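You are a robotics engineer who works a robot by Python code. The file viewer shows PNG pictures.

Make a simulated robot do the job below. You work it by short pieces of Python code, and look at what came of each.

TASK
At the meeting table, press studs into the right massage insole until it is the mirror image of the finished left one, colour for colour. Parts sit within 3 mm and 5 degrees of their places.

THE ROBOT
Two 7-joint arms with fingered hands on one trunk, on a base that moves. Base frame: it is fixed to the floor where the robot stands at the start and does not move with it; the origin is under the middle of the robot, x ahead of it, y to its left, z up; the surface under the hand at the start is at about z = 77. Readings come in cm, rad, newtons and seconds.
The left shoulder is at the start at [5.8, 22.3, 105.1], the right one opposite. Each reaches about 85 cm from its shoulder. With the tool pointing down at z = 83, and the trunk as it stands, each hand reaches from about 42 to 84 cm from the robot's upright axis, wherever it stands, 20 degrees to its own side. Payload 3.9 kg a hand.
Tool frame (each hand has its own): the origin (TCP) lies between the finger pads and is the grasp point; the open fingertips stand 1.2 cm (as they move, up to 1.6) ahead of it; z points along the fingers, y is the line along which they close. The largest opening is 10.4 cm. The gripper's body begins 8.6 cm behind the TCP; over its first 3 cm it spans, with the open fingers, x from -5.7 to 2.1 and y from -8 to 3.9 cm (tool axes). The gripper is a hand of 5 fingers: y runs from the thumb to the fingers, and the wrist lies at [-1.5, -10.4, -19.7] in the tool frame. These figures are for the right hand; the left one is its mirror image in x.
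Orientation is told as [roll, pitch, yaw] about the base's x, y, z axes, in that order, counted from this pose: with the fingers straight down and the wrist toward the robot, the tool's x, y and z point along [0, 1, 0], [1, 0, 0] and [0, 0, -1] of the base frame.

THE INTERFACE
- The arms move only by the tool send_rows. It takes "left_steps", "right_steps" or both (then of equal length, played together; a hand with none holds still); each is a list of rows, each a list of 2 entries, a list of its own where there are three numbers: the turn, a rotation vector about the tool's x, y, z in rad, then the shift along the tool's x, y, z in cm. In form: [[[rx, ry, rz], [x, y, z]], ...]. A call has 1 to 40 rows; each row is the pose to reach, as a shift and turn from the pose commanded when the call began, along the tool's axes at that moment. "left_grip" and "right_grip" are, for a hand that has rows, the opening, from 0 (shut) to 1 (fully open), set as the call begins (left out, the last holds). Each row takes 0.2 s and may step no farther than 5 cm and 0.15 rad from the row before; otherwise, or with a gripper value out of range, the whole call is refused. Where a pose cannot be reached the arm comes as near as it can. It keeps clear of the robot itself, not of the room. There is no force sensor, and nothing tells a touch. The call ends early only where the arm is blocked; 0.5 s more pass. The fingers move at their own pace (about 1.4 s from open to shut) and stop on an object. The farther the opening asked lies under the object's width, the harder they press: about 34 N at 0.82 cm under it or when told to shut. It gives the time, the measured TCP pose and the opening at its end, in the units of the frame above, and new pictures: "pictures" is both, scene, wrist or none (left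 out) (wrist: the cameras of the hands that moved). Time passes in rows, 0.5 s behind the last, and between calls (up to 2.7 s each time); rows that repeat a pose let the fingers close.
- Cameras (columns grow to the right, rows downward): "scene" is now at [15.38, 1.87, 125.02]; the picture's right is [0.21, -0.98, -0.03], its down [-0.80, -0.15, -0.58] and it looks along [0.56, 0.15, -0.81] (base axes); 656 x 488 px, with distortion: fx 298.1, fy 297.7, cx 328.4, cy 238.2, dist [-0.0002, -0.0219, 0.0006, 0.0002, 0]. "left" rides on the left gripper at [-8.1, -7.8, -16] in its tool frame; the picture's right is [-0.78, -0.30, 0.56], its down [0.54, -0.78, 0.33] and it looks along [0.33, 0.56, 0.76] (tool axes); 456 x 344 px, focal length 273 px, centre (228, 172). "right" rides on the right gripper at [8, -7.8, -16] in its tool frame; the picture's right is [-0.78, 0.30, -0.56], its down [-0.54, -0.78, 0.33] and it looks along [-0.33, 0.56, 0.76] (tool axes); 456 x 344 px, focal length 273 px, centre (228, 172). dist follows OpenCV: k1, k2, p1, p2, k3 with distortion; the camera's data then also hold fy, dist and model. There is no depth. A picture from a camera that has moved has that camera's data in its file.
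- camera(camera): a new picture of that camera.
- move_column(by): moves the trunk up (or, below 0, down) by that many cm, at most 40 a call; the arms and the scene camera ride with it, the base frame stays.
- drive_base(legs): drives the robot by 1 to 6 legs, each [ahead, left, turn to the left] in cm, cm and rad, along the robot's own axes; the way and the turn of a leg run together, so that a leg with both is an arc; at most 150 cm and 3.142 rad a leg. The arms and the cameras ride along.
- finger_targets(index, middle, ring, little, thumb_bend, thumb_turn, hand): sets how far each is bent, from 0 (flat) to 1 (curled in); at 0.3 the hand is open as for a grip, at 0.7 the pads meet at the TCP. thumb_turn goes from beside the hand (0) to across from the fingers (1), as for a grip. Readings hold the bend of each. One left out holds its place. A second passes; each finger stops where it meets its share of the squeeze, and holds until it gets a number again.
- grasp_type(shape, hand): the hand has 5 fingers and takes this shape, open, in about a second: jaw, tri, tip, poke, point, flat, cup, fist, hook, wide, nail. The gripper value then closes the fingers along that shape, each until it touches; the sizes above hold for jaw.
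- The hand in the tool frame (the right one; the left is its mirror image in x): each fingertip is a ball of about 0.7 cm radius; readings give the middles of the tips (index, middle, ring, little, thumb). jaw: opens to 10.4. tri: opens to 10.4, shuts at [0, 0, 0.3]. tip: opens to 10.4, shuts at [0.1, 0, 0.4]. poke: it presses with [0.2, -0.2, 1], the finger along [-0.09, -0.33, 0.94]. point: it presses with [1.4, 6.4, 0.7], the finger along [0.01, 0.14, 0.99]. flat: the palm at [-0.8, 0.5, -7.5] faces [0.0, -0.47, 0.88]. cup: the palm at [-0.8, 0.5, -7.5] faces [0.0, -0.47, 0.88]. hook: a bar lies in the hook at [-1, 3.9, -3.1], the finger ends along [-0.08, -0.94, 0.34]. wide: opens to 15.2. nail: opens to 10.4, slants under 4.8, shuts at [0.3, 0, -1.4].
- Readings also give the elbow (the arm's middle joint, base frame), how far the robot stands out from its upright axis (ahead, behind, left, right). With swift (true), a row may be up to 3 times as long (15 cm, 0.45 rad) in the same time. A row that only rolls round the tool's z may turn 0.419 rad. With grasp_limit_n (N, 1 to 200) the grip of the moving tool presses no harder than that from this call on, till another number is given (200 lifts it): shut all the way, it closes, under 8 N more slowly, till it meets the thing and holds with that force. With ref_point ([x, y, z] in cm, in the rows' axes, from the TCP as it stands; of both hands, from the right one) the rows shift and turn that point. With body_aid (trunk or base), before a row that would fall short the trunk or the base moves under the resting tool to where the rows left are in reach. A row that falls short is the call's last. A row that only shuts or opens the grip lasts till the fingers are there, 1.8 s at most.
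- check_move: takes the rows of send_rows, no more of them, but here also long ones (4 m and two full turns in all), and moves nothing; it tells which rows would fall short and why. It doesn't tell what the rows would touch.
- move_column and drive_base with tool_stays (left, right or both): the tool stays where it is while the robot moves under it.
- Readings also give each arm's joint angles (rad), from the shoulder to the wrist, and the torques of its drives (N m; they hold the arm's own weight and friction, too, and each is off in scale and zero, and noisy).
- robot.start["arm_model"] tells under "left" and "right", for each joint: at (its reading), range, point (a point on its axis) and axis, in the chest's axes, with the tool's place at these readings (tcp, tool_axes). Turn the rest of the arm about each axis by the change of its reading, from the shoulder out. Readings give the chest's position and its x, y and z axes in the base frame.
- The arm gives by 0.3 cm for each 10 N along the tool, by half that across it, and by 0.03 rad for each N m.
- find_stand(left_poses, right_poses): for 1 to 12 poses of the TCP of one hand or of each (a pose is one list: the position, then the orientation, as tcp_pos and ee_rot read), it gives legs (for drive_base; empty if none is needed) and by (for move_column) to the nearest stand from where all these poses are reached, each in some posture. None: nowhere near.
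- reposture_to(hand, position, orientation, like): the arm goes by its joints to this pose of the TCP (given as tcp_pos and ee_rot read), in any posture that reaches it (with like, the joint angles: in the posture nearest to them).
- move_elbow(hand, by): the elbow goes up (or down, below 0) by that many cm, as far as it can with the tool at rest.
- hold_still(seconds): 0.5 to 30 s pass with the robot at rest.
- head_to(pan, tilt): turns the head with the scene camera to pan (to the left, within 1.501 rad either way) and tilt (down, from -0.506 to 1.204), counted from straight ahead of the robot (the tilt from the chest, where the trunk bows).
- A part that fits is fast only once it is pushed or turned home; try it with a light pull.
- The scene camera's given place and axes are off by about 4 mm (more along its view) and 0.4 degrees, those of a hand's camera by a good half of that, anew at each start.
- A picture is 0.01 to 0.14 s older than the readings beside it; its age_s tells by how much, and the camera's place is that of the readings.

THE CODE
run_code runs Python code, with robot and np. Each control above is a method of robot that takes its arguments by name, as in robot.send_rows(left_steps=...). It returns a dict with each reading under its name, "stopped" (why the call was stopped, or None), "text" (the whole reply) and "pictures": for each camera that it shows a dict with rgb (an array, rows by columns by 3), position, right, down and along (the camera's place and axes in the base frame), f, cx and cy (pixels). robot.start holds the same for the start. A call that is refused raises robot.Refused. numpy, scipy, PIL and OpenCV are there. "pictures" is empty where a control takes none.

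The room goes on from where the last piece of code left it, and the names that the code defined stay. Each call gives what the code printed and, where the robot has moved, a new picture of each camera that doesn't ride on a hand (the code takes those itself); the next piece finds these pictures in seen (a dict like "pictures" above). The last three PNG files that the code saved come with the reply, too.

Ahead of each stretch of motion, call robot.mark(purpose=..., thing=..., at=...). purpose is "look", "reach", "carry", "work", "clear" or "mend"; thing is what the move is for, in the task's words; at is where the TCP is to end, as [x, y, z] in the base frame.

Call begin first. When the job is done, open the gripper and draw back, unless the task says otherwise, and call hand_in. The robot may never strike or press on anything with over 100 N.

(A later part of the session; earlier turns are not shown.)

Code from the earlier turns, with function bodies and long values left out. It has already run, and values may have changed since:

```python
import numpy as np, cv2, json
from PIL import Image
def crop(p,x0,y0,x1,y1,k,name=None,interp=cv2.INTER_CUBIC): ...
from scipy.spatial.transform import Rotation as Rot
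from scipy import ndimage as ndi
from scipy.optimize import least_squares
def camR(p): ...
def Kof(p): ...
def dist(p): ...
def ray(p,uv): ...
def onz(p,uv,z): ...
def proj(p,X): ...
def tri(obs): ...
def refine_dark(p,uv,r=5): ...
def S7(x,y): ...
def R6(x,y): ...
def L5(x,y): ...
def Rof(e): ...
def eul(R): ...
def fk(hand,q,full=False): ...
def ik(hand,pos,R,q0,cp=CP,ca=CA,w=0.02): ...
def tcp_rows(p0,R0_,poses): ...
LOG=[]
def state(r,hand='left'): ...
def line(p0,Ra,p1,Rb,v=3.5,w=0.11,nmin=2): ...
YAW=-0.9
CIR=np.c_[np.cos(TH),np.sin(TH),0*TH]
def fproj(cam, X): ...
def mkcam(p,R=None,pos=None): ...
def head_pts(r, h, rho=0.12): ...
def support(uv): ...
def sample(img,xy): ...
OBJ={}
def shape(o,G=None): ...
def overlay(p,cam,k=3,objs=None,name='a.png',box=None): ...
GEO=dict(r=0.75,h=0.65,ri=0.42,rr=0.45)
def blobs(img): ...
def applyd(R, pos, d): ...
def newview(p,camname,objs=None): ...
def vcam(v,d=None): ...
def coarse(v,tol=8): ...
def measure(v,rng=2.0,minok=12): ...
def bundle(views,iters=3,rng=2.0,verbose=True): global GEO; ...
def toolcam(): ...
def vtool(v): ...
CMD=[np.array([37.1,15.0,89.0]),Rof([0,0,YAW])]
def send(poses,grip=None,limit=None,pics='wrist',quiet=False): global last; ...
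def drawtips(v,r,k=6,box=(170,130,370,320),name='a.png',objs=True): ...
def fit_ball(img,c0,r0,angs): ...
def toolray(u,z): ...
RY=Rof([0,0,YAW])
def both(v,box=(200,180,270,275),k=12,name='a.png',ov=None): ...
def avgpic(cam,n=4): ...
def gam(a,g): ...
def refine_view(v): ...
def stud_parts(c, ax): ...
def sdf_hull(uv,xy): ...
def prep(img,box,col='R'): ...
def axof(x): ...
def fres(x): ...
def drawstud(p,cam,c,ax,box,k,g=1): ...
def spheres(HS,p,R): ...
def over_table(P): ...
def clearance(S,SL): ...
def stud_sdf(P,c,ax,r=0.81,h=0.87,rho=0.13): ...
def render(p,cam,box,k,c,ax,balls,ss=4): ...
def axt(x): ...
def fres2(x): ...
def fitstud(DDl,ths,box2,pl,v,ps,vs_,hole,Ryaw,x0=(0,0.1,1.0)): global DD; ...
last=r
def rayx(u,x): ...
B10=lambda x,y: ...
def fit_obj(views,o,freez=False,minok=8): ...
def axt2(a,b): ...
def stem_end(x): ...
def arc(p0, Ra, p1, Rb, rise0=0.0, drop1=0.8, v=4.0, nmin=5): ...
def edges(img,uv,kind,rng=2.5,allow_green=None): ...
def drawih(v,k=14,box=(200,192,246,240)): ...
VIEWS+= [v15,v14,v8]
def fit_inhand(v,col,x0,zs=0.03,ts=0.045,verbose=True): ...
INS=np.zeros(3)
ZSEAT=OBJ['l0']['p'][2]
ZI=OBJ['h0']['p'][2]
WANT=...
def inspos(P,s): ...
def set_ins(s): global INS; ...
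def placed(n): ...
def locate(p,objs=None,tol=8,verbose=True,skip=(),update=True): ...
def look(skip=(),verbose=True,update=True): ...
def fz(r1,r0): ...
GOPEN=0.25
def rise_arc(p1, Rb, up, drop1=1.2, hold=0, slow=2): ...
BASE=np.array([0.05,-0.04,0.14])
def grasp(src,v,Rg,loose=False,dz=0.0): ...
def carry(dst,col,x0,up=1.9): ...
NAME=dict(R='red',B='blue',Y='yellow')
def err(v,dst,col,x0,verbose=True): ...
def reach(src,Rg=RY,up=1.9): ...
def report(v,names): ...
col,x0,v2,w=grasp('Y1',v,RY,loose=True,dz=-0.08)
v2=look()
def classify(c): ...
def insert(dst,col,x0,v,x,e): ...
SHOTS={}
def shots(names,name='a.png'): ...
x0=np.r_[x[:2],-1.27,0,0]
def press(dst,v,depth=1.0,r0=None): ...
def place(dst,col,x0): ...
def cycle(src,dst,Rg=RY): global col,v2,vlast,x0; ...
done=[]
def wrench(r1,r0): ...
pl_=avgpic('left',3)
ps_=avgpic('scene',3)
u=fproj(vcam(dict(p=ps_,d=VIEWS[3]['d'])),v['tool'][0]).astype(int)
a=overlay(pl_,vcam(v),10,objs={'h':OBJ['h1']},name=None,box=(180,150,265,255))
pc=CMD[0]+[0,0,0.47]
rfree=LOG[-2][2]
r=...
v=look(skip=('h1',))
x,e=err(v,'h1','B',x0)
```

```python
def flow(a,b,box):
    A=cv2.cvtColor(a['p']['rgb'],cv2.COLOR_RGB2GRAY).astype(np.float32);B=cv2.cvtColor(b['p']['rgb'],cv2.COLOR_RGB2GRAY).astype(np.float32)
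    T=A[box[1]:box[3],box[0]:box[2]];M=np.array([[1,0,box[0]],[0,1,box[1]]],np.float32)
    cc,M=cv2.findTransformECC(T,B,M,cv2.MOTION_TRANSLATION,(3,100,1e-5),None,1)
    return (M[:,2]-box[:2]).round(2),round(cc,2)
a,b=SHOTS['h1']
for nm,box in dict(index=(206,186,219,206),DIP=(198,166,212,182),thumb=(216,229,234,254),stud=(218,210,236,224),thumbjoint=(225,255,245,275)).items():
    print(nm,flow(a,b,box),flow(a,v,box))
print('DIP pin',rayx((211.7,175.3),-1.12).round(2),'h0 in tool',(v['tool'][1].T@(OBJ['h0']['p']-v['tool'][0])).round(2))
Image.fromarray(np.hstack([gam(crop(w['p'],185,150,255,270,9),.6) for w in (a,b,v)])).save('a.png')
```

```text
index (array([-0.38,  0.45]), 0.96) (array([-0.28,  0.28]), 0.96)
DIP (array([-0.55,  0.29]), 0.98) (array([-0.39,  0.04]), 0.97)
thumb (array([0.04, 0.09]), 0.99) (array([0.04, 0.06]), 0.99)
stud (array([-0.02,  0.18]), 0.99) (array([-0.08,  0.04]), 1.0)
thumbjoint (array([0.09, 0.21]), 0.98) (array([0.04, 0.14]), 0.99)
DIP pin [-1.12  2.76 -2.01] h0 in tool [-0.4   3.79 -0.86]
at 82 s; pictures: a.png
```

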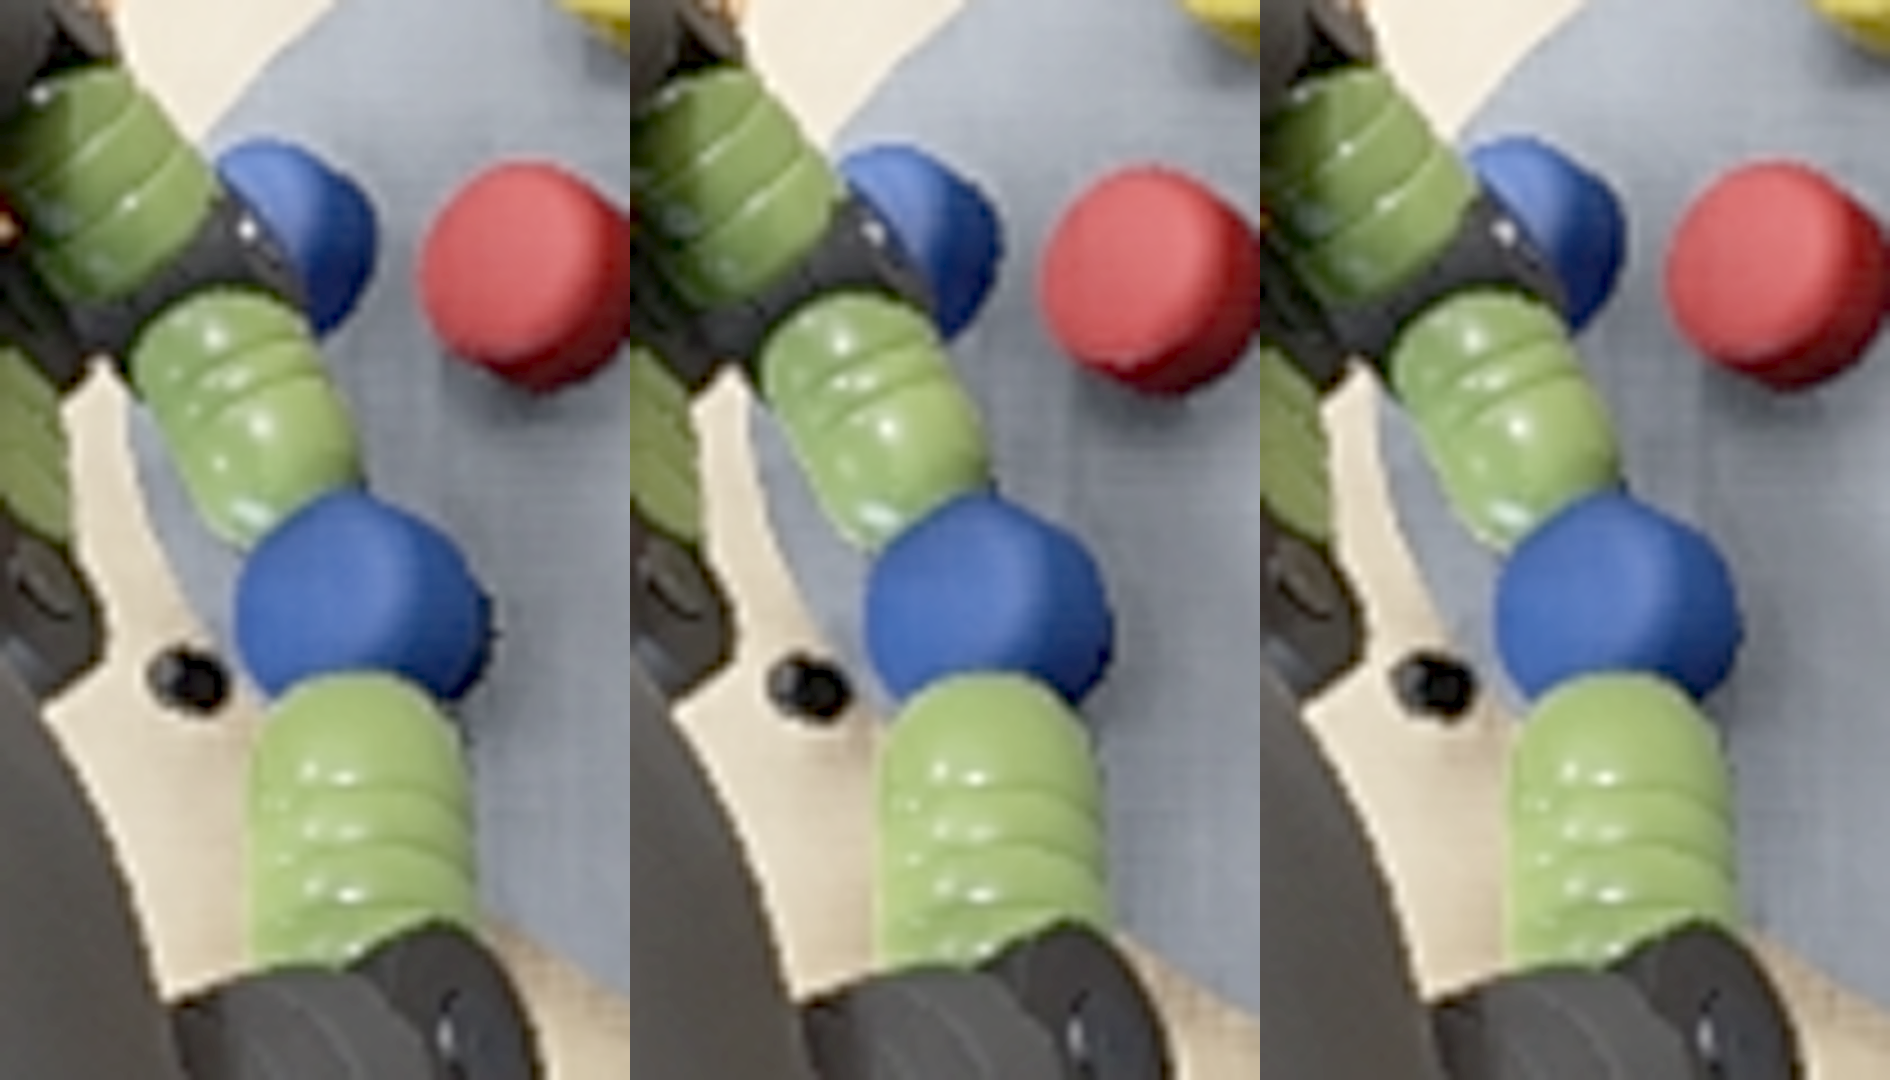

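```python
def segd(P,a,b):
    t=np.clip((P-a)@(b-a)/((b-a)@(b-a)),0,1);return np.linalg.norm(P-(a+t[:,None]*(b-a)),axis=1)
def clear2d(c,yaw,others,pressing=True):
    if len(others)==0: return 9
    P=np.array(others)[:,:2]-c[:2];u=np.array([np.cos(yaw),np.sin(yaw)])
    return min(segd(P,1.3*u,3.9*u).min()-0.85,segd(P,-1.4*u,-(6.6 if pressing else 4.7)*u).min()-0.9)-0.83
order=['h1','h5','h6','h4','h8','h9','h7','h10','h11','h12','h13','h14','h15','h16','h17','h18','h19']
have=['h0','h2','h3']+['l%d'%i for i in range(20)]
YAWS={};q=np.array(last['left_joint angles']);CPn=np.array(last['chest position']);CAn=np.array(last['chest axes']).T
for n in order:
    oth=[OBJ[k]['p'] for k in have];ys=np.arange(-1.8,0.95,0.02);cl=np.array([clear2d(OBJ[n]['p'],y,oth) for y in ys])
    thr=min(0.35,cl.max()-0.03);good=ys[cl>=thr];y=good[np.abs(good+0.9).argmin()];YAWS[n]=round(y,2);have.append(n)
    q2,e_,mg=ik('left',np.r_[OBJ[n]['p'][:2],78.6],Rof([0,0,y]),q,cp=CPn,ca=CAn)
    print(n,WANT[n],round(y,2),'clear %.2f'%clear2d(OBJ[n]['p'],y,oth),'ik %.3f'%e_,'j%d %.2f'%(mg.argmin(),mg.min()),q2.round(2))
rows=tcp_rows(CMD[0],CMD[1],[(np.array([49.4,27.2,81]),Rof([0,0,0.0])),(np.array([49.4,27.2,78.5]),Rof([0,0,0.68])),(np.array([46.3,27.4,78.5]),Rof([0,0,0.68]))])
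print(robot.check_move(left_steps=rows)['text'])
```

```text
h1 B -0.32 clear 0.37 ik 0.000 j5 0.98 [ 1.32  0.8  -1.12  1.38  1.13 -1.02  0.22]
h5 Y -1.4 clear 0.42 ik 0.000 j5 0.63 [ 1.4   0.64 -1.08  0.98  1.79 -1.38 -1.18]
h6 B -0.88 clear 0.35 ik 0.000 j5 0.92 [ 1.3   0.76 -1.07  1.37  1.47 -1.09 -0.41]
h4 Y 0.66 clear 0.34 ik 0.000 j5 0.56 [ 1.58  0.73 -1.56  1.56  0.81 -1.45  1.56]
h8 B -1.36 clear 0.36 ik 0.000 j5 0.69 [ 1.34  0.77 -1.08  1.21  1.78 -1.31 -1.05]
h9 R -0.88 clear 0.35 ik 0.000 j5 0.94 [ 1.26  0.85 -1.07  1.53  1.46 -1.06 -0.33]
h7 Y 0.64 clear 0.38 ik 0.000 j5 0.53 [ 1.59  0.81 -1.57  1.7   0.8  -1.47  1.61]
h10 B -1.34 clear 0.39 ik 0.000 j5 0.72 [ 1.28  0.88 -1.05  1.37  1.8  -1.28 -1.  ]
h11 R -1.02 clear 0.06 ik 0.000 j5 0.91 [ 1.22  0.93 -1.04  1.59  1.57 -1.1  -0.51]
h12 R -1.3 clear 0.36 ik 0.000 j5 0.78 [ 1.21  0.99 -1.02  1.55  1.78 -1.23 -0.9 ]
h13 Y -0.88 clear 0.36 ik 0.000 j3 0.72 [ 1.17  1.04 -1.04  1.79  1.45 -1.02 -0.25]
h14 R -1.34 clear 0.37 ik 0.000 j5 0.79 [ 1.15  1.07 -0.99  1.66  1.81 -1.22 -0.91]
h15 B -0.88 clear 0.36 ik 0.000 j3 0.60 [ 1.1   1.13 -1.01  1.92  1.45 -1.   -0.21]
h16 Y -1.36 clear 0.38 ik 0.000 j3 0.74 [ 1.07  1.16 -0.94  1.77  1.82 -1.2  -0.91]
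h17 R -0.88 clear 0.35 ik 0.000 j3 0.49 [ 1.03  1.22 -0.96  2.03  1.44 -0.97 -0.18]
h18 B -1.38 clear 0.40 ik 0.000 j3 0.64 [ 0.97  1.23 -0.87  1.88  1.84 -1.18 -0.92]
h19 Y -0.88 clear 0.37 ik 0.000 j3 0.38 [ 0.93  1.3  -0.9   2.13  1.43 -0.93 -0.15]
every row is in reach
left fingertips at the last pose, as now bent (base frame): [[47.5, 27.8, 79.9], [45.6, 27.8, 84.2], [44.3, 29.0, 84.9], [43.5, 29.9, 85.4], [45.3, 26.3, 80.0]]
at 82 s; pictures: scene
```

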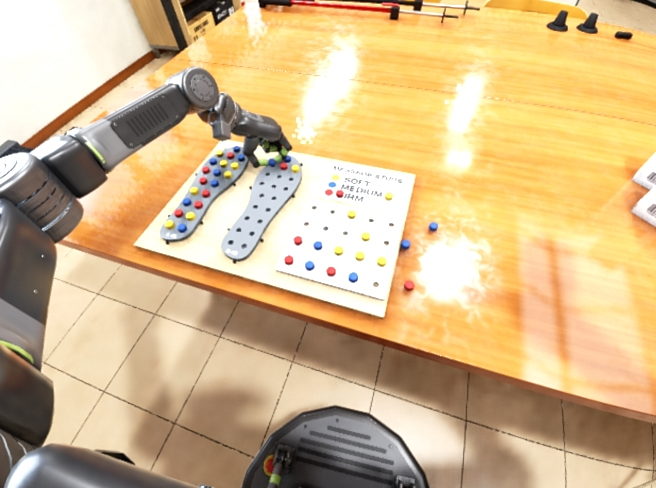

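```python
YAWS['h11']=-1.06;YAWS['h4']=0.68;YAWS['h7']=0.66
def carry(dst,col,x0,up=1.9):
    Rg=Rof([0,0,YAWS[dst]])
    H=OBJ[dst]['p'];tg=H+[0,0,0.27]-Rg@stem_end(x0)
    robot.mark(purpose='carry',thing=NAME[col]+' stud',at=(tg-[0,0,0.8]).round(1).tolist())
    r=send(rise_arc(tg-BASE,Rg,up,drop1=1.3,slow=3),quiet=True,pics=None);assert not r['stopped']
    return hover(dst,col,x0)
def hover(dst,col,x0):
    v=look(skip=(dst,));x,e=err(v,dst,col,x0)
    if x is not None: print('  hover: w',last['left_gripper_width'],'stem end - hole',e.round(3))
    return v,x,e
def stem_end(x): return x[:3]+axt2(*(x[3:]-TB*(np.abs(x[3:]).sum()>0)))@[0,0,-GEO['h']/2-0.5]
TB=np.radians([1.2,0.6])
def finish(dst,col,x0,v,x,e):
    v['INS']=INS.copy();SHOTS[dst]=[v];rfree=last
    if x is None or np.abs(x[3:]).max()>0.11 or np.hypot(*e[:2])>0.6 or not 0.95<last['left_gripper_width']<1.5: print('CHECK hover');return v,False
    v,x,e,good=insert(dst,col,x0,v,x,e);v['INS']=INS.copy();SHOTS[dst].append(v)
    if not good: print('CHECK insert');return v,False
    depth=0.75+0.33*np.clip((OBJ[dst]['p'][0]-30)/24,0,1)
    v,F=press(dst,v,depth,rfree);SHOTS[dst].append(v)
    if F<12: print('CHECK press');return v,False
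    return v,True
def place(dst,col,x0): return finish(dst,col,x0,*carry(dst,col,x0))
Rg=Rof([0,0,YAWS['h1']]);se=stem_end(x0);H=OBJ['h1']['p'];b=np.array([0.08,-0.05,0.08])
poses=[(CMD[0]+[0,0,0.45],RY)]
for i,z in enumerate((0.55,0.6,0.6,0.55,0.42,0.28)):
    s=[0.12,0.35,0.6,0.83,0.97,1][i];R_=Rof([0,0,YAW+(YAWS['h1']-YAW)*s]);poses.append((H+[0,0,z]-R_@se-b,R_))
r=send(poses,quiet=True,pics=None)
v,ok=finish('h1','B',x0,*hover('h1','B',x0));shots(['h1'])
```

```text
vis n 15/10 rms 0.21 tool [52.5  27.09 79.38] off [ 0.07 -0.1   0.1 ] vis-read [ 0.08 -0.03  0.04] ins [-0.09  -0.091 -0.01 ]
  in hand [-0.51 -0.02 -1.09] tilt [4.8 0.3] stem end [-0.52 -0.09 -0.14] n 20 rms 0.23 b 0.04
  hover: w 1.19 stem end - hole [-0.052 -0.104  0.303]
  inserted: off [ 0.01 -0.04  0.15] tilt [4.1 2.2] err [-0.033  0.081 -0.522] want -0.57 F 0.0 w 1.19 True
  press: F 15.0 off [ 0.23 -0.03  0.99] tool z 79.25 stud in tool [-0.35  1.63 -0.79] seat err [0.01 0.01] ins [-0.112 -0.043 -0.007]
at 88 s; pictures: scene, a.png
```

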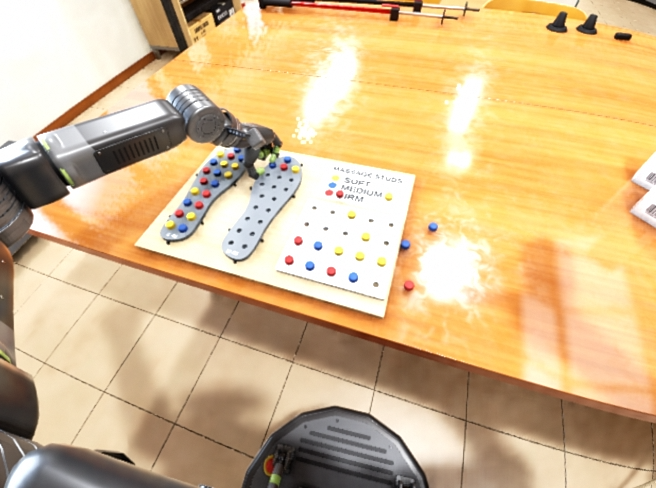

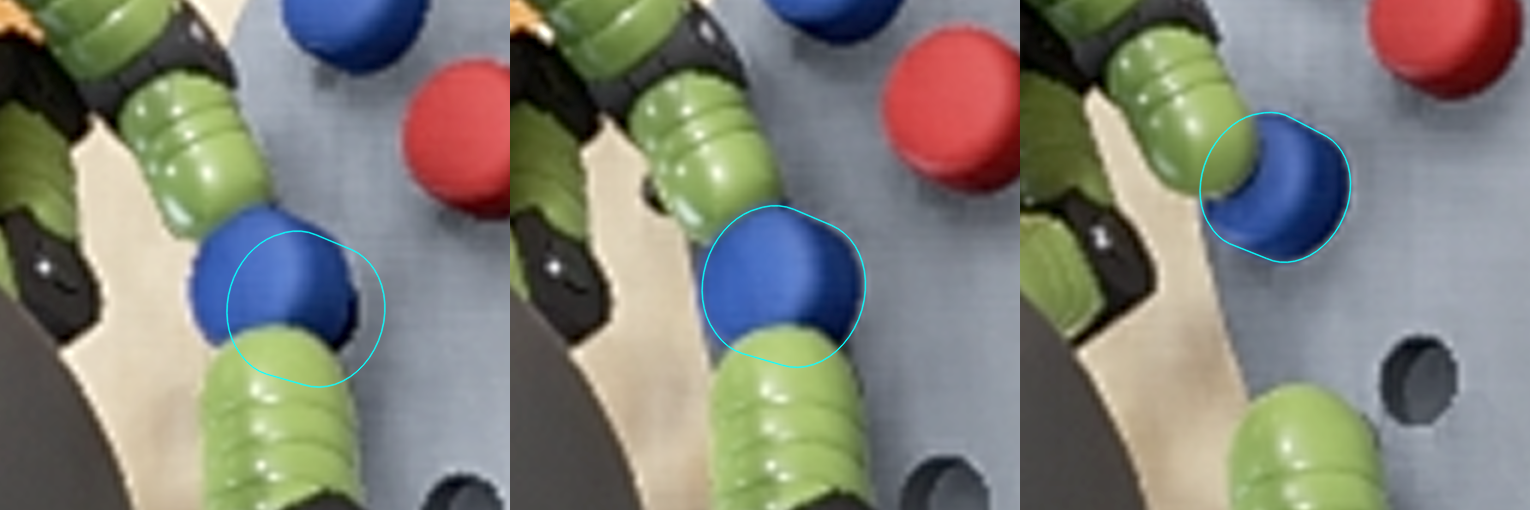

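```python
def others(src): return [o['p'] for n,o in OBJ.items() if o['kind']!='K' and n!=src]
def run(pairs):
    done=[]
    try:
        for s_,d_,y in pairs:
            print('pick clearance %.2f'%clear2d(OBJ[s_]['p'],y,others(s_),False))
            done.append(d_)
            if not cycle(s_,d_,Rof([0,0,y])): return False
    finally:
        dd=[d for d in done if d in SHOTS]
        if dd: shots(dd)
    return True
ok=run([('k2','h5',-1.1)])
if ok:
    RB=Rof([0,0,-0.85]);v=reach('B1',RB);overlay(v['p'],vcam(v),3,name='b.png')
```

```text
pick clearance 4.15
== k2 -> h5
  vis n 14/0 rms 0.16 tool [40.95  6.31 78.7 ] off [-0.02 -0.14  0.06] vis-read [ 0.1  -0.05  0.16] ins [-0.112 -0.043 -0.007]
  over k2 moved [ 0.01 -0.01  0.  ] 29 stud in tool [-0.29 -0.07 -1.29]
  down: off [-0.02 -0.14  0.06] -> [ 0.04 -0.14  0.21] stud in tool [-0.38 -0.08 -1.56]
  shut: w 1.45 off [ 0.02 -0.18  0.23] centre by map [-0.35 -0.11 -1.08]
  in hand [-0.38 -0.03 -1.08] tilt [0.3 0.7] stem end [-0.38 -0.01 -0.12] n 25 rms 0.21 b -0.02
  vis n 16/9 rms 0.22 tool [49.37 24.25 79.33] off [0.09 0.01 0.08] vis-read [ 0.03 -0.03  0.11] ins [-0.002 -0.038 -0.01 ]
  in hand [-0.4   0.02 -1.05] tilt [2.1 2. ] stem end [-0.37  0.01 -0.09] n 12 rms 0.29 b -0.06
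  hover: w 1.18 stem end - hole [-0.059  0.031  0.21 ]
  inserted: off [0.07 0.02 0.17] tilt [1.  2.2] err [-0.002 -0.009 -0.474] want -0.57 F 0.6 w 1.18 True
  press: F 14.0 off [ 0.22 -0.23  1.  ] tool z 79.30 stud in tool [-0.45  1.56 -0.74] seat err [ 0.03 -0.03] ins [-0.017 -0.012 -0.009]
  vis n 2/0 rms 0.34 tool [41.95 -9.7  78.22] off [-0.02 -0.02  0.14] vis-read [-0.03 -0.04  0.09] ins [-0.017 -0.012 -0.009]
  over B1 moved [-0.  0.  0.] 32 stud in tool [-0.36  0.03 -0.31]
at 103 s; pictures: scene, a.png, b.png
```

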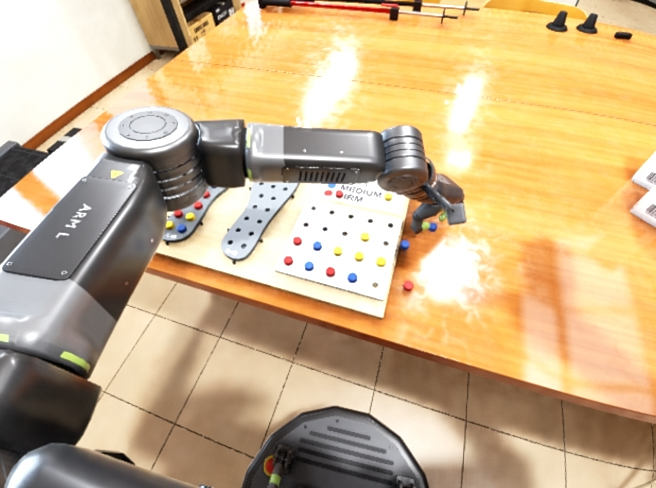

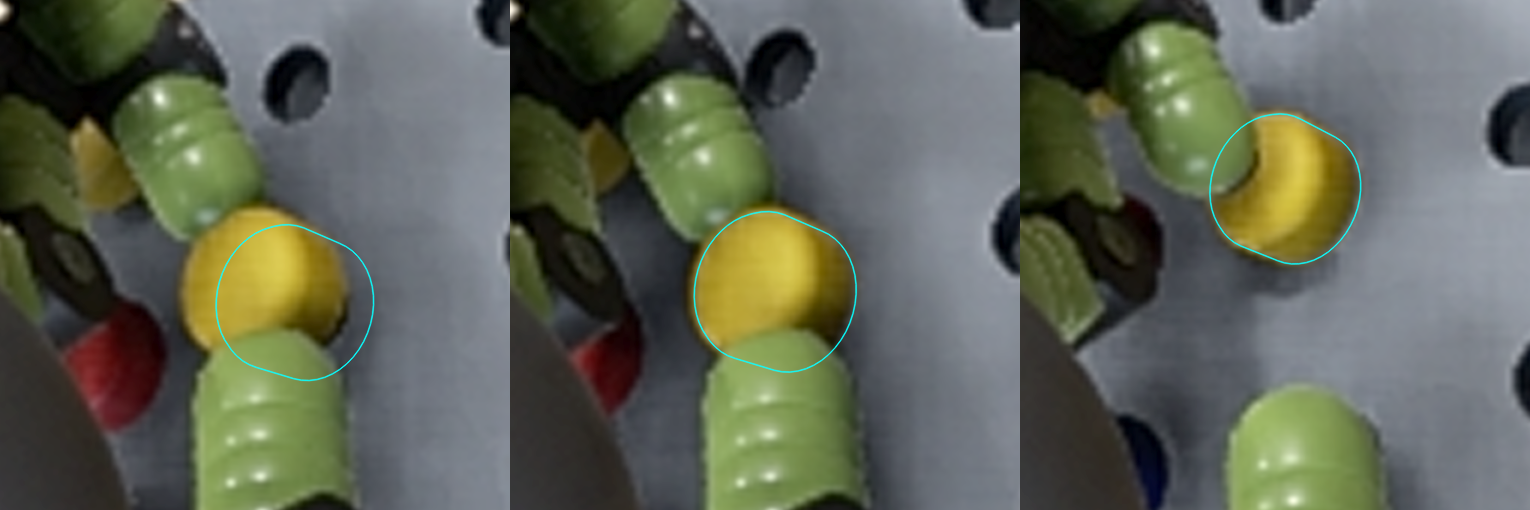

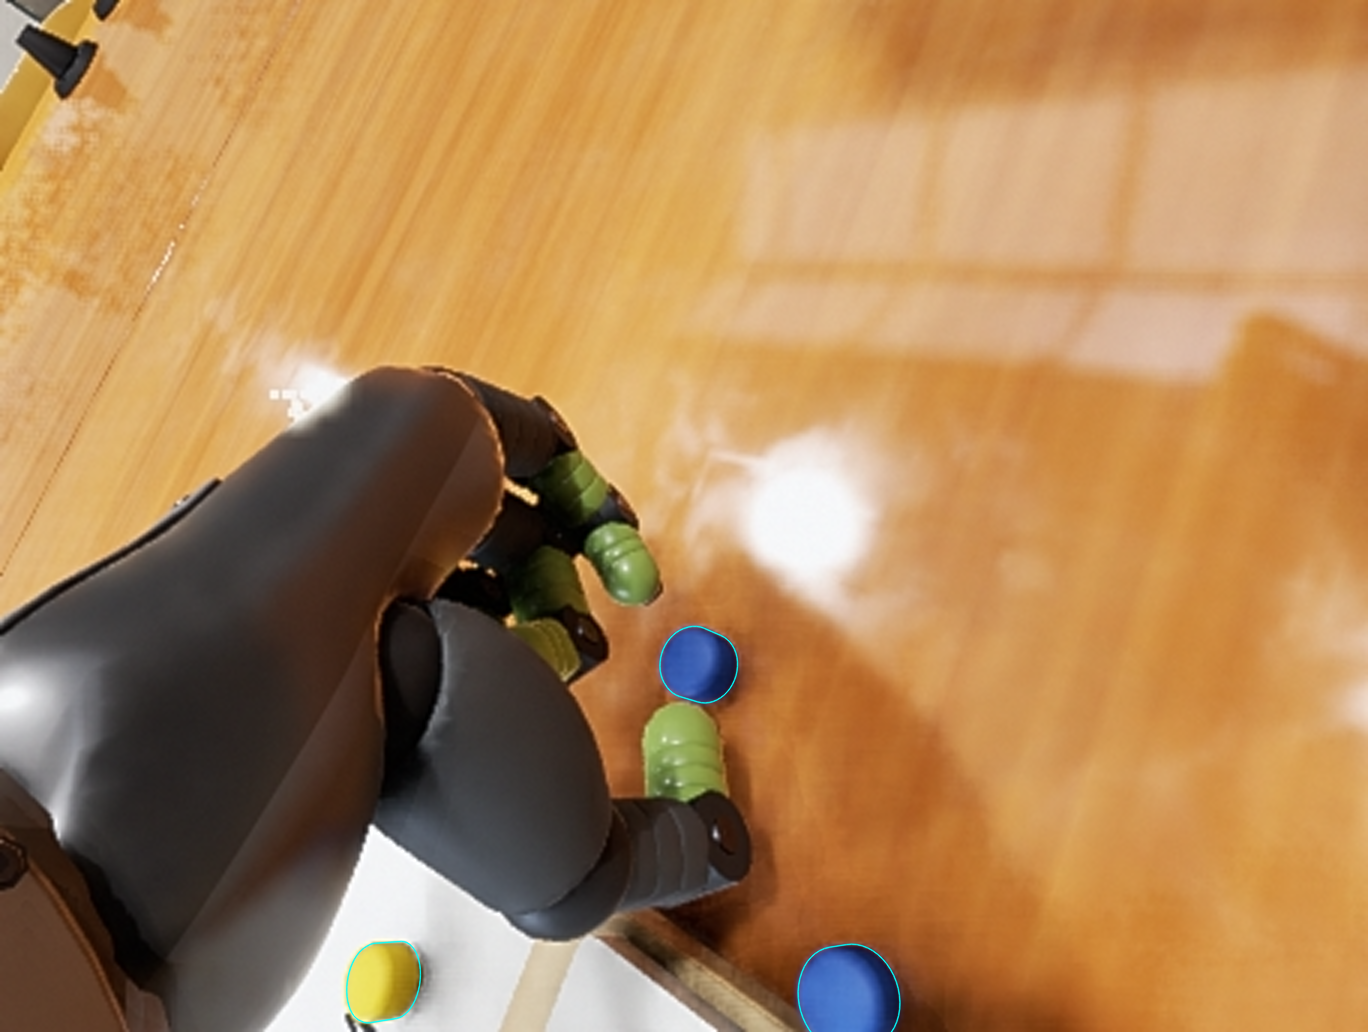

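```python
def place(dst,col,x0):
    return finish(dst,col,x0,*carry(dst,col,x0,up=max(1.9,80.2-CMD[0][2])))
col,x0,v2,w=grasp('B1',v,RB,loose=True,dz=-0.02)
ok=np.abs(v2['ih'][3:]).max()<0.11 and abs(v2['ih'][0]+0.43)<0.22
if ok:
    v,ok=place('h6',col,x0)
if ok:
    ok=run([('Y2','h4',-0.75)])
    shots([n for n in ('h6','h4') if n in SHOTS])
```

```text
down: off [-0.02 -0.02  0.14] -> [-0.15 -0.07  0.33] stud in tool [-0.25  0.07 -1.39]
  recentred [-0.31  0.04 -1.41]
  shut: w 1.2 off [-0.17 -0.02  0.23] centre by map [-0.41  0.03 -1.03]
  in hand [-0.52  0.1  -1.03] tilt [0.9 1.8] stem end [-0.5   0.1  -0.08] n 22 rms 0.13 b 0.22
  vis n 10/6 rms 0.19 tool [49.15 21.71 79.37] off [ 0.14 -0.03  0.1 ] vis-read [0.05 0.01 0.11] ins [ 0.037 -0.029 -0.01 ]
  in hand [-0.5   0.09 -1.03] tilt [0.9 1.4] stem end [-0.49  0.1  -0.08] n 15 rms 0.32 b 0.29
  hover: w 1.18 stem end - hole [0.061 0.041 0.233]
  inserted: off [0.13 0.01 0.32] tilt [-0.2  0.6] err [ 0.093 -0.035 -0.353] want -0.57 F 4.4 w 1.23 True
  press: F 2.3 off [ 0.03 -0.01  0.15] tool z 78.45 stud in tool [-0.26  1.64 -1.61] seat err None ins [-0.133  0.127 -0.006]
CHECK press
at 114 s; pictures: scene
```

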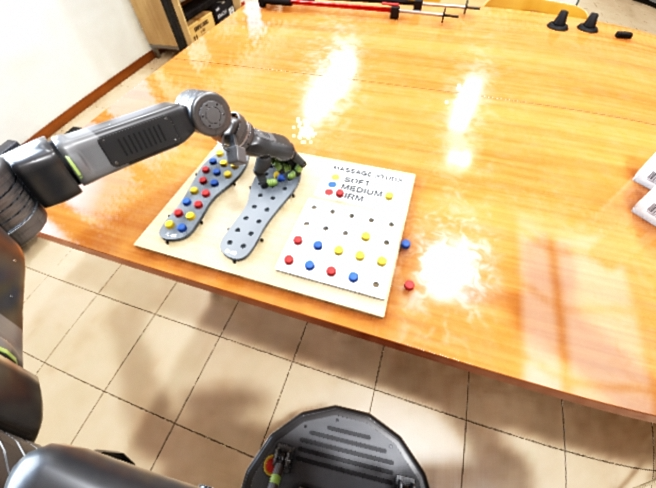

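```python
shots(['h6'],'b.png')
pl_=avgpic('left',2);ps_=avgpic('scene',2)
u=fproj(vcam(dict(p=ps_,d=VIEWS[3]['d'])),v['tool'][0]).astype(int)
Image.fromarray(np.hstack([gam(crop(pl_,165,150,285,275,8),.7),crop(ps_,u[0]-25,u[1]-25,u[0]+25,u[1]+25,20)])).save('a.png')
Image.fromarray(drawih(v2,19)).save('c.png')
print(last['left_fingertips'],last['left_gripper_width'])
```

```text
[[-0.15, 1.88, -1.42], [0.97, -0.4, -4.79], [2.49, -0.75, -5.63], [3.63, -0.8, -6.13], [-0.13, -2.15, -1.46]] 2.6
at 114 s; pictures: b.png, a.png, c.png
```

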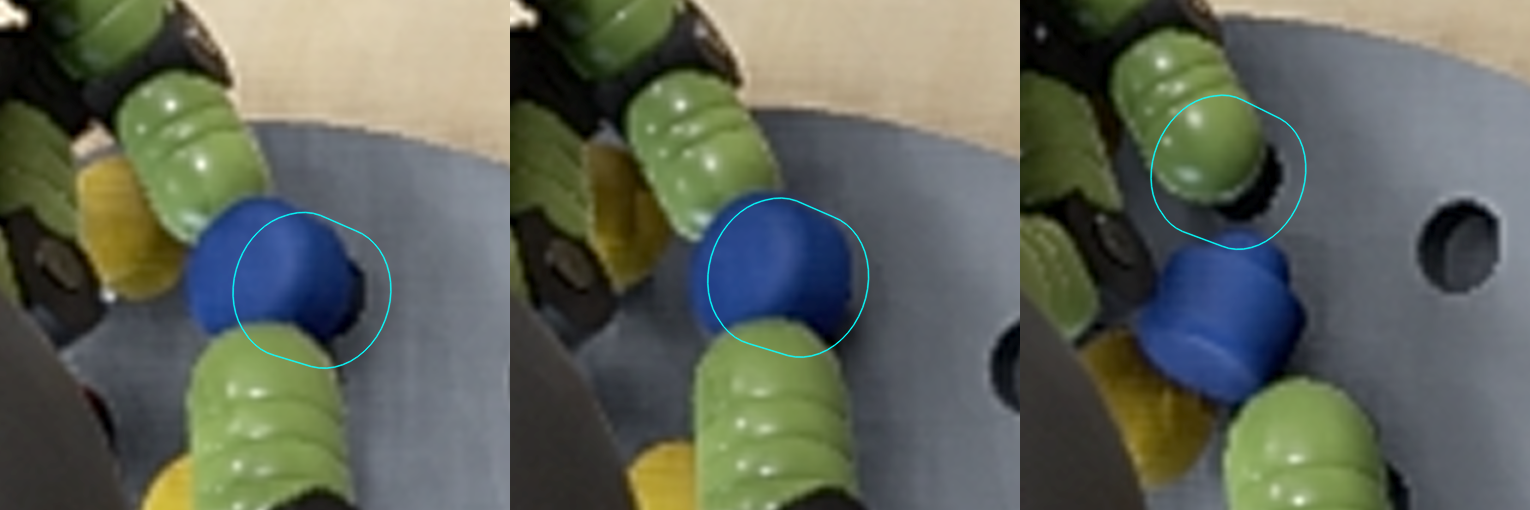

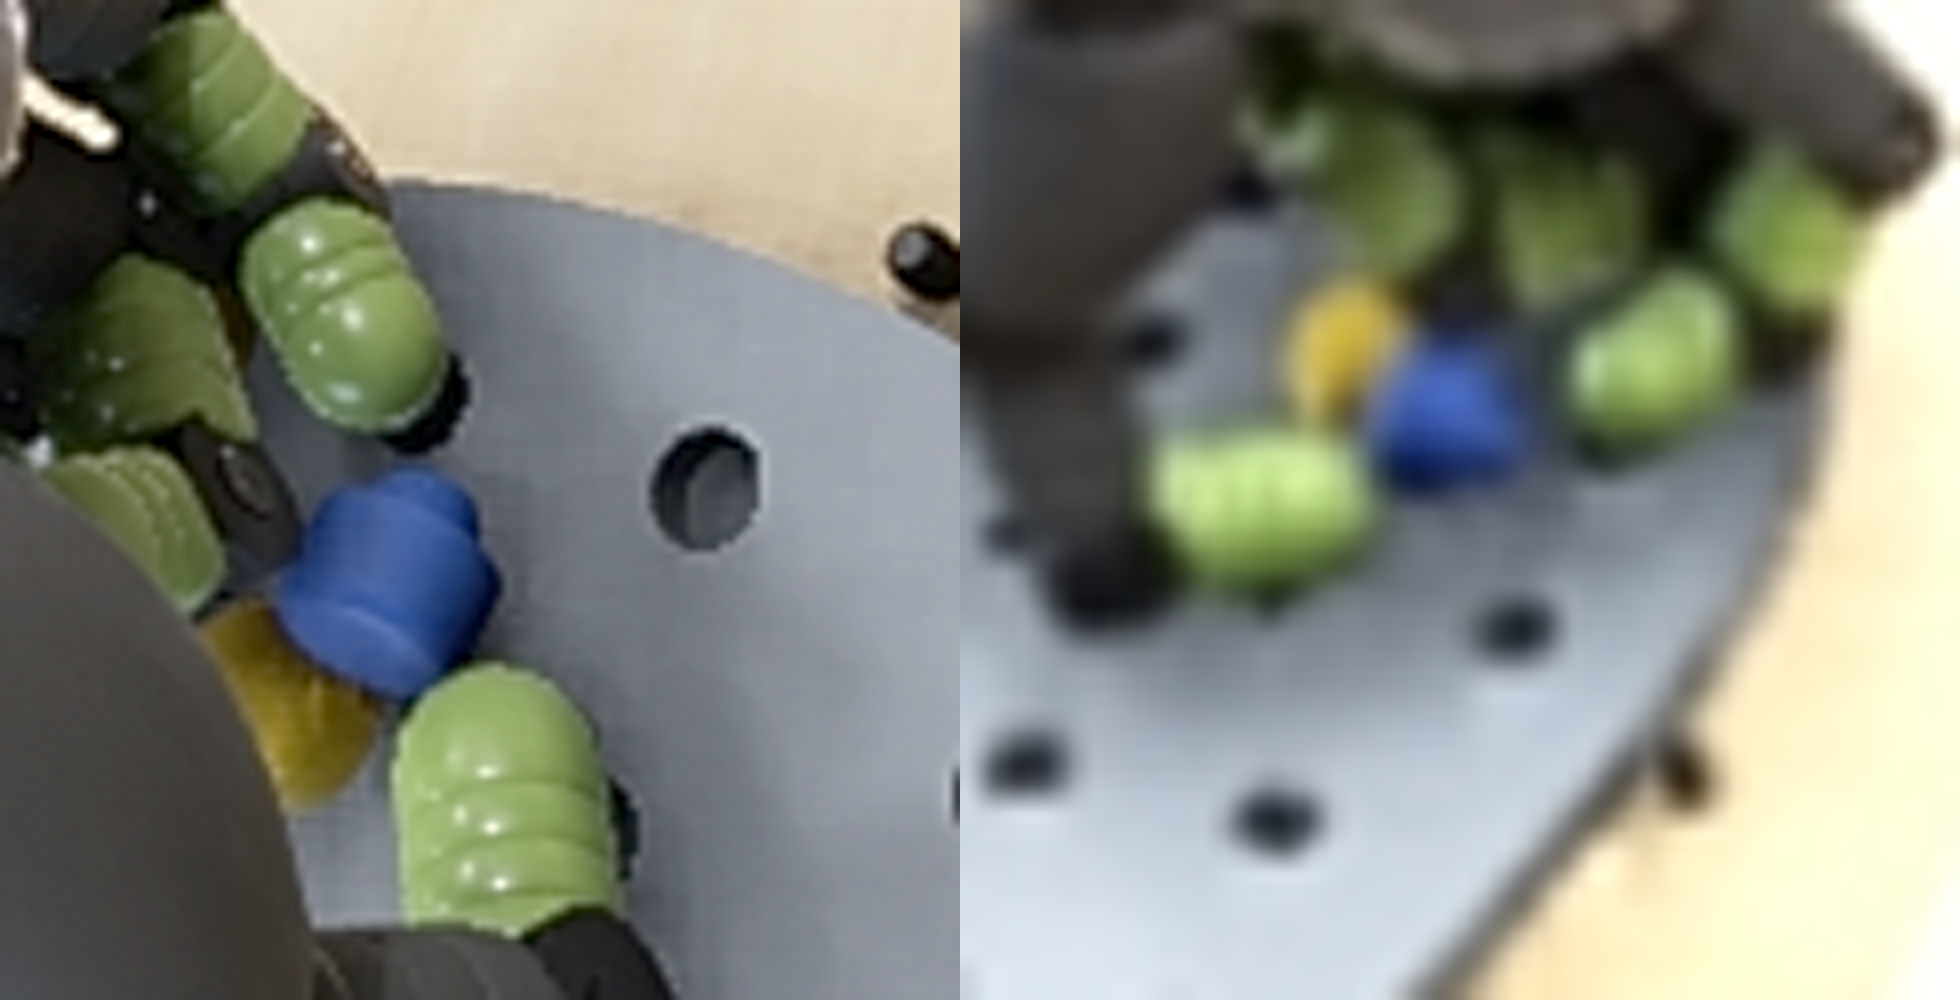

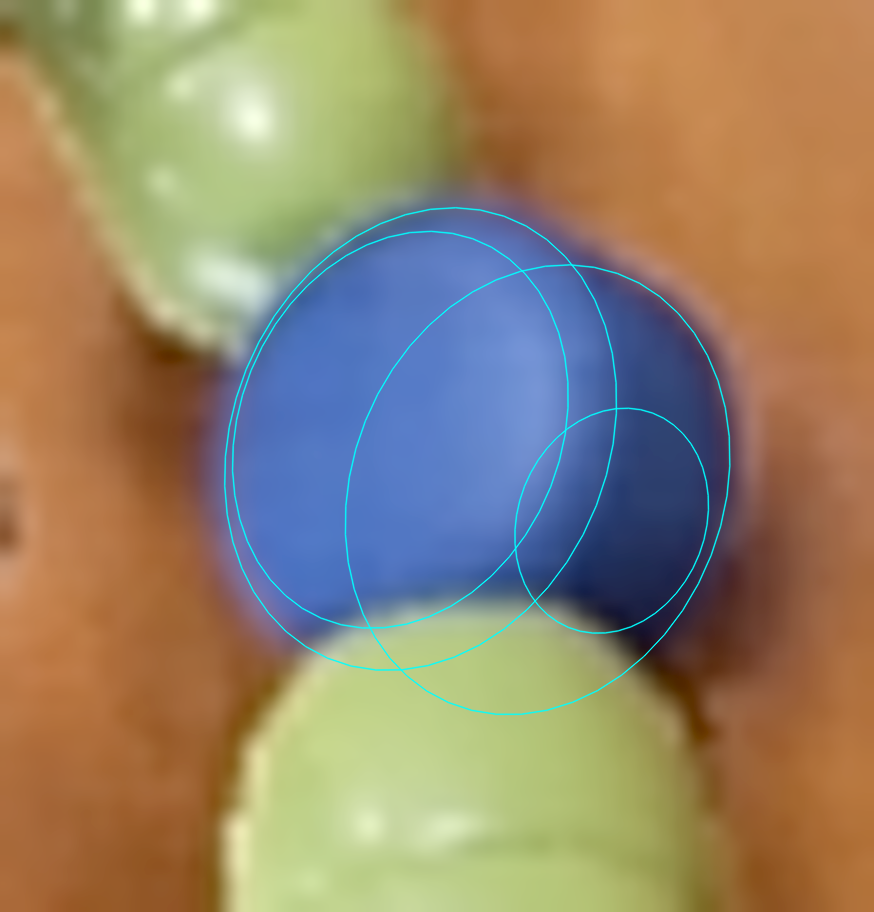

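```python
OBJ['h6']=dict(kind='K',grp='ih',p=np.r_[OBJ['h6']['p'][:2],ZI])
vL=locate(pl_,skip=('h6',));vL=locate(pl_,skip=('h6',));vS=newview(ps_,'scene');coarse(vS);refine_view(vS)
def prepB(img,box):
    a=img[box[1]:box[3],box[0]:box[2]].astype(float);r,g,b=a[...,0]+8,a[...,1]+8,a[...,2]+8
    yy,xx=np.mgrid[box[1]:box[3],box[0]:box[2]]
    m=np.clip(((b-r)/(b+r)-0.08)/0.28,0,1)
    fing=((g>r*1.02)&(g>1.2*b))
    fing=ndi.binary_dilation(fing)
    return np.c_[xx.ravel(),yy.ravel()],m.ravel(),(~fing).ravel()
def lying_parts(x,sr,sl,tip=0.1):
    c=x[:3];ax=np.array([np.sin(x[3])*np.cos(x[4]),np.sin(x[3])*np.sin(x[4]),np.cos(x[3])])
    Rr=Rot.from_euler('yz',[x[3],x[4]]).as_matrix();h=0.86
    hp=head_pts(0.82,h)+[0,0,h/2]
    sp=np.vstack([CIR*sr+[0,0,-h/2],CIR*sr+[0,0,-h/2-sl+tip],CIR*(sr-tip)+[0,0,-h/2-sl]])
    return c+hp@Rr.T,c+sp@Rr.T,ax
def fit_lying(Ds,x0,ground,free_stem=False,verbose=True):
    def f(y):
        sr,sl=(y[5],y[6]) if free_stem else (SR,SL_)
        hp,sp,ax=lying_parts(y,sr,sl);o=[]
        for cam,(xy,m,w),s in Ds:
            d=np.minimum(sdf_hull(fproj(cam,hp),xy),sdf_hull(fproj(cam,sp),xy))
            o.append((1/(1+np.exp(np.clip(d/s*2,-30,30)))-m)[w])
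        if ground is not None: o.append([(hp[:,2].min()-ground)*15])
        return np.concatenate(o)
    s=least_squares(f,np.r_[x0,[0.46,0.56]] if free_stem else x0);y=s.x
    hp,sp,ax=lying_parts(y,*(y[5:7] if free_stem else (SR,SL_)))
    if verbose: print('cost %.1f'%s.cost,'centre',y[:3].round(2),'tilt %.0f az %.0f'%tuple(np.degrees(y[3:5])),y[5:].round(2),'low head %.2f stem %.2f'%(hp[:,2].min(),sp[:,2].min()),'stem end',sp[-48:].mean(0).round(2))
    return y
SR,SL_=0.46,0.56
c_=onz(dict(pl_,position=vcam(vL)[1],right=vcam(vL)[0][0],down=vcam(vL)[0][1],along=vcam(vL)[0][2]),(213,224),80.0)[0]
us=fproj(vcam(vS),c_).astype(int)
Ds=[(vcam(vL),prepB(pl_['rgb'],(195,203,233,242)),0.5),(vcam(vS),prepB(ps_['rgb'],(us[0]-6,us[1]-6,us[0]+7,us[1]+7)),0.7)]
for th in (55,75,95):
    y=fit_lying(Ds,np.r_[c_,np.radians(th),1.6],ZI,True)
print({n:OBJ[n]['p'].round(2) for n in ('h6','h5','h3','h2','h9')},vL['tool'][0])
def drawly(p,cam,y,box,k):
    im=gam(crop(p,*box,k),0.7).copy();hp,sp,ax=lying_parts(y,*(y[5:7] if len(y)>5 else (SR,SL_)))
    for P in (hp[:48],hp[96:144],hp[144:],sp[48:96],sp[96:]):
        uv=(fproj(cam,P)-box[:2]+.5)*k-.5
        cv2.polylines(im,[np.round(uv*16).astype(np.int32)],True,(0,255,255),1,cv2.LINE_AA,4)
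    return im
Image.fromarray(np.hstack([drawly(pl_,vcam(vL),y,(192,195,237,245),19),gam(crop(pl_,192,195,237,245,19),0.6)])).save('a.png')
```

```text
vis n 12/7 rms 0.19 tool [47.75 22.91 78.46] off [0.01 0.01 0.15] vis-read [ 0.02 -0.03  0.16] ins [-0.155  0.142 -0.005]
  vis n 12/7 rms 0.19 tool [47.75 22.91 78.46] off [0.01 0.01 0.15] vis-read [ 0.02 -0.03  0.16] ins [-0.16   0.143 -0.004]
cost 8.2 centre [47.67 23.21 80.15] tilt 55 az 108 [0.53 0.64] low head 79.25 stem 79.16 stem end [47.95 22.37 79.54]
cost 8.2 centre [47.67 23.21 80.15] tilt 55 az 108 [0.53 0.64] low head 79.25 stem 79.16 stem end [47.95 22.37 79.54]
cost 11.0 centre [47.68 23.19 80.1 ] tilt 116 az 61 [0.53 0.57] low head 79.23 stem 79.82 stem end [47.24 22.41 80.55]
{'h6': array([48.6 , 21.49, 79.21]), 'h5': array([48.91, 24.37, 80.06]), 'h3': array([51.59, 21.27, 80.06]), 'h2': array([51.91, 24.14, 80.06]), 'h9': array([45.51, 21.76, 79.21])} [47.74596502 22.91294129 78.45815354]
at 114 s; pictures: a.png
```

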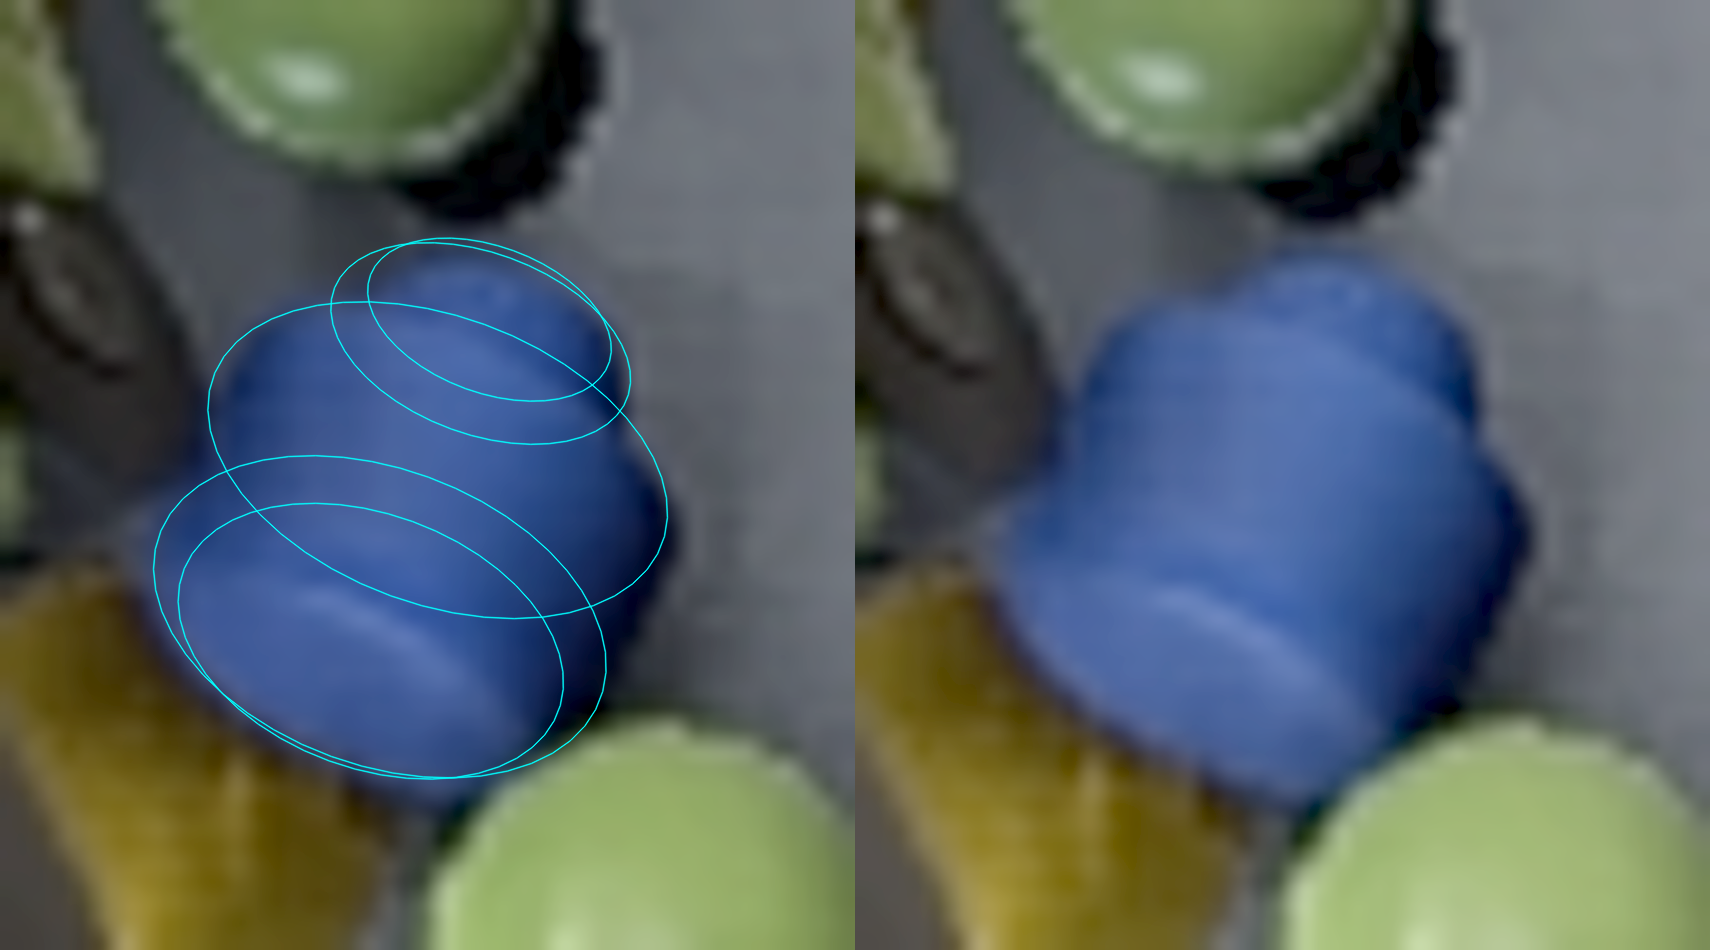

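```python
def prepB(img,box):
    a=img[box[1]:box[3],box[0]:box[2]].astype(float);r,g,b=a[...,0]+8,a[...,1]+8,a[...,2]+8
    yy,xx=np.mgrid[box[1]:box[3],box[0]:box[2]]
    m=np.clip(((b-r)/(b+r)-0.08)/0.28,0,1)
    fing=((g>r*1.02)&(g>1.2*b))|((a.max(2)<48)&(m<0.3))
    fing=ndi.binary_dilation(fing)
    return np.c_[xx.ravel(),yy.ravel()],m.ravel(),(~fing).ravel()
SR,SL_=0.47,0.58
def see_lying(y0,name='a.png',ground=True):
    pl_=avgpic('left',2);ps_=avgpic('scene',2)
    vL=locate(pl_,skip=('h6',));vS=newview(ps_,'scene');coarse(vS);refine_view(vS)
    ul=fproj(vcam(vL),y0[:3]).astype(int);us=fproj(vcam(vS),y0[:3]).astype(int)
    Ds=[(vcam(vL),prepB(pl_['rgb'],(ul[0]-22,ul[1]-24,ul[0]+24,ul[1]+22)),0.5),(vcam(vS),prepB(ps_['rgb'],(us[0]-6,us[1]-6,us[0]+7,us[1]+7)),0.7)]
    y=fit_lying(Ds,y0[:5],ZI if ground else None)
    print('   hole',OBJ['h6']['p'].round(2))
    box=(ul[0]-28,ul[1]-36,ul[0]+32,ul[1]+30)
    Image.fromarray(np.hstack([drawly(pl_,vcam(vL),y,box,14),cv2.resize(crop(ps_,us[0]-16,us[1]-17,us[0]+16,us[1]+17,27),(864,924))])).save(name)
    return y,vL
y,vL=see_lying(np.r_[47.67,23.21,80.15,np.radians(55),np.radians(108)])
Rc,tc=toolcam()
ct,_=fit_ball(vL['img'],(227.5,245.5),12,np.r_[np.arange(-190,-140,6),np.arange(-90,-5,6)]);TH_=toolray(ct,-1.7);print('thumb ball',TH_.round(2))
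uu=np.array([np.cos(y[4]),np.sin(y[4]),0]);side=np.array([-uu[1],uu[0],0])   # side points to -x
Rp=Rof([0,0,-1.1]);ZP=78.74;offp=np.array([0.04,-0.02,0.12])
def tcp_for(ball,R_): 
    p=np.array(ball,float)-R_@TH_;p[2]=ZP;return p-offp
b0=vL['tool'][0]+vL['tool'][1]@TH_;print('thumb now',b0.round(2),'side',side.round(2))
b1=y[:3]+1.8*uu+0.15*side;b2=y[:3]+1.4*uu+0.15*side;b3=y[:3]+1.0*uu+0.15*side
Rmid=Rof([0,0,-1.0])
robot.mark(purpose='mend',thing='blue stud that tipped over beside its hole',at=tcp_for(b3-uu*0.9,Rp).round(1).tolist())
poses=[(np.r_[CMD[0][:2],ZP-0.1],CMD[1]),(tcp_for((b0+b1)/2+0.1*uu,Rmid),Rmid),(tcp_for(b1,Rp),Rp),(tcp_for((b1+b2)/2,Rp),Rp),(tcp_for(b2,Rp),Rp),(tcp_for((b2+b3)/2,Rp),Rp),(tcp_for(b3,Rp),Rp)]
r=send(poses,quiet=True,pics=None)
y,vL=see_lying(np.r_[y[:3]-0.35*uu,y[3:5]]);print('thumb',(vL['tool'][0]+vL['tool'][1]@TH_).round(2))
```

```text
vis n 12/7 rms 0.19 tool [47.75 22.91 78.46] off [0.01 0.01 0.15] vis-read [ 0.02 -0.03  0.16] ins [-0.161  0.144 -0.004]
cost 6.8 centre [47.65 23.18 80.16] tilt 57 az 105 [] low head 79.25 stem 79.28 stem end [47.86 22.36 79.62]
   hole [48.6  21.49 79.21]
thumb ball [-0.33 -2.02 -1.7 ]
thumb now [46.2  24.26 80.16] side [-0.97 -0.26  0.  ]
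  vis n 13/7 rms 0.19 tool [48.43 22.48 78.72] off [0.01 0.   0.1 ] vis-read [ 0.01 -0.07  0.04] ins [-0.157  0.146 -0.004]
cost 11.8 centre [47.8 22.8 80.2] tilt 69 az 106 [] low head 79.29 stem 79.43 stem end [48.06 21.89 79.83]
   hole [48.6  21.49 79.21]
thumb [47.22 24.14 80.42]
at 116 s; pictures: scene, a.png
```

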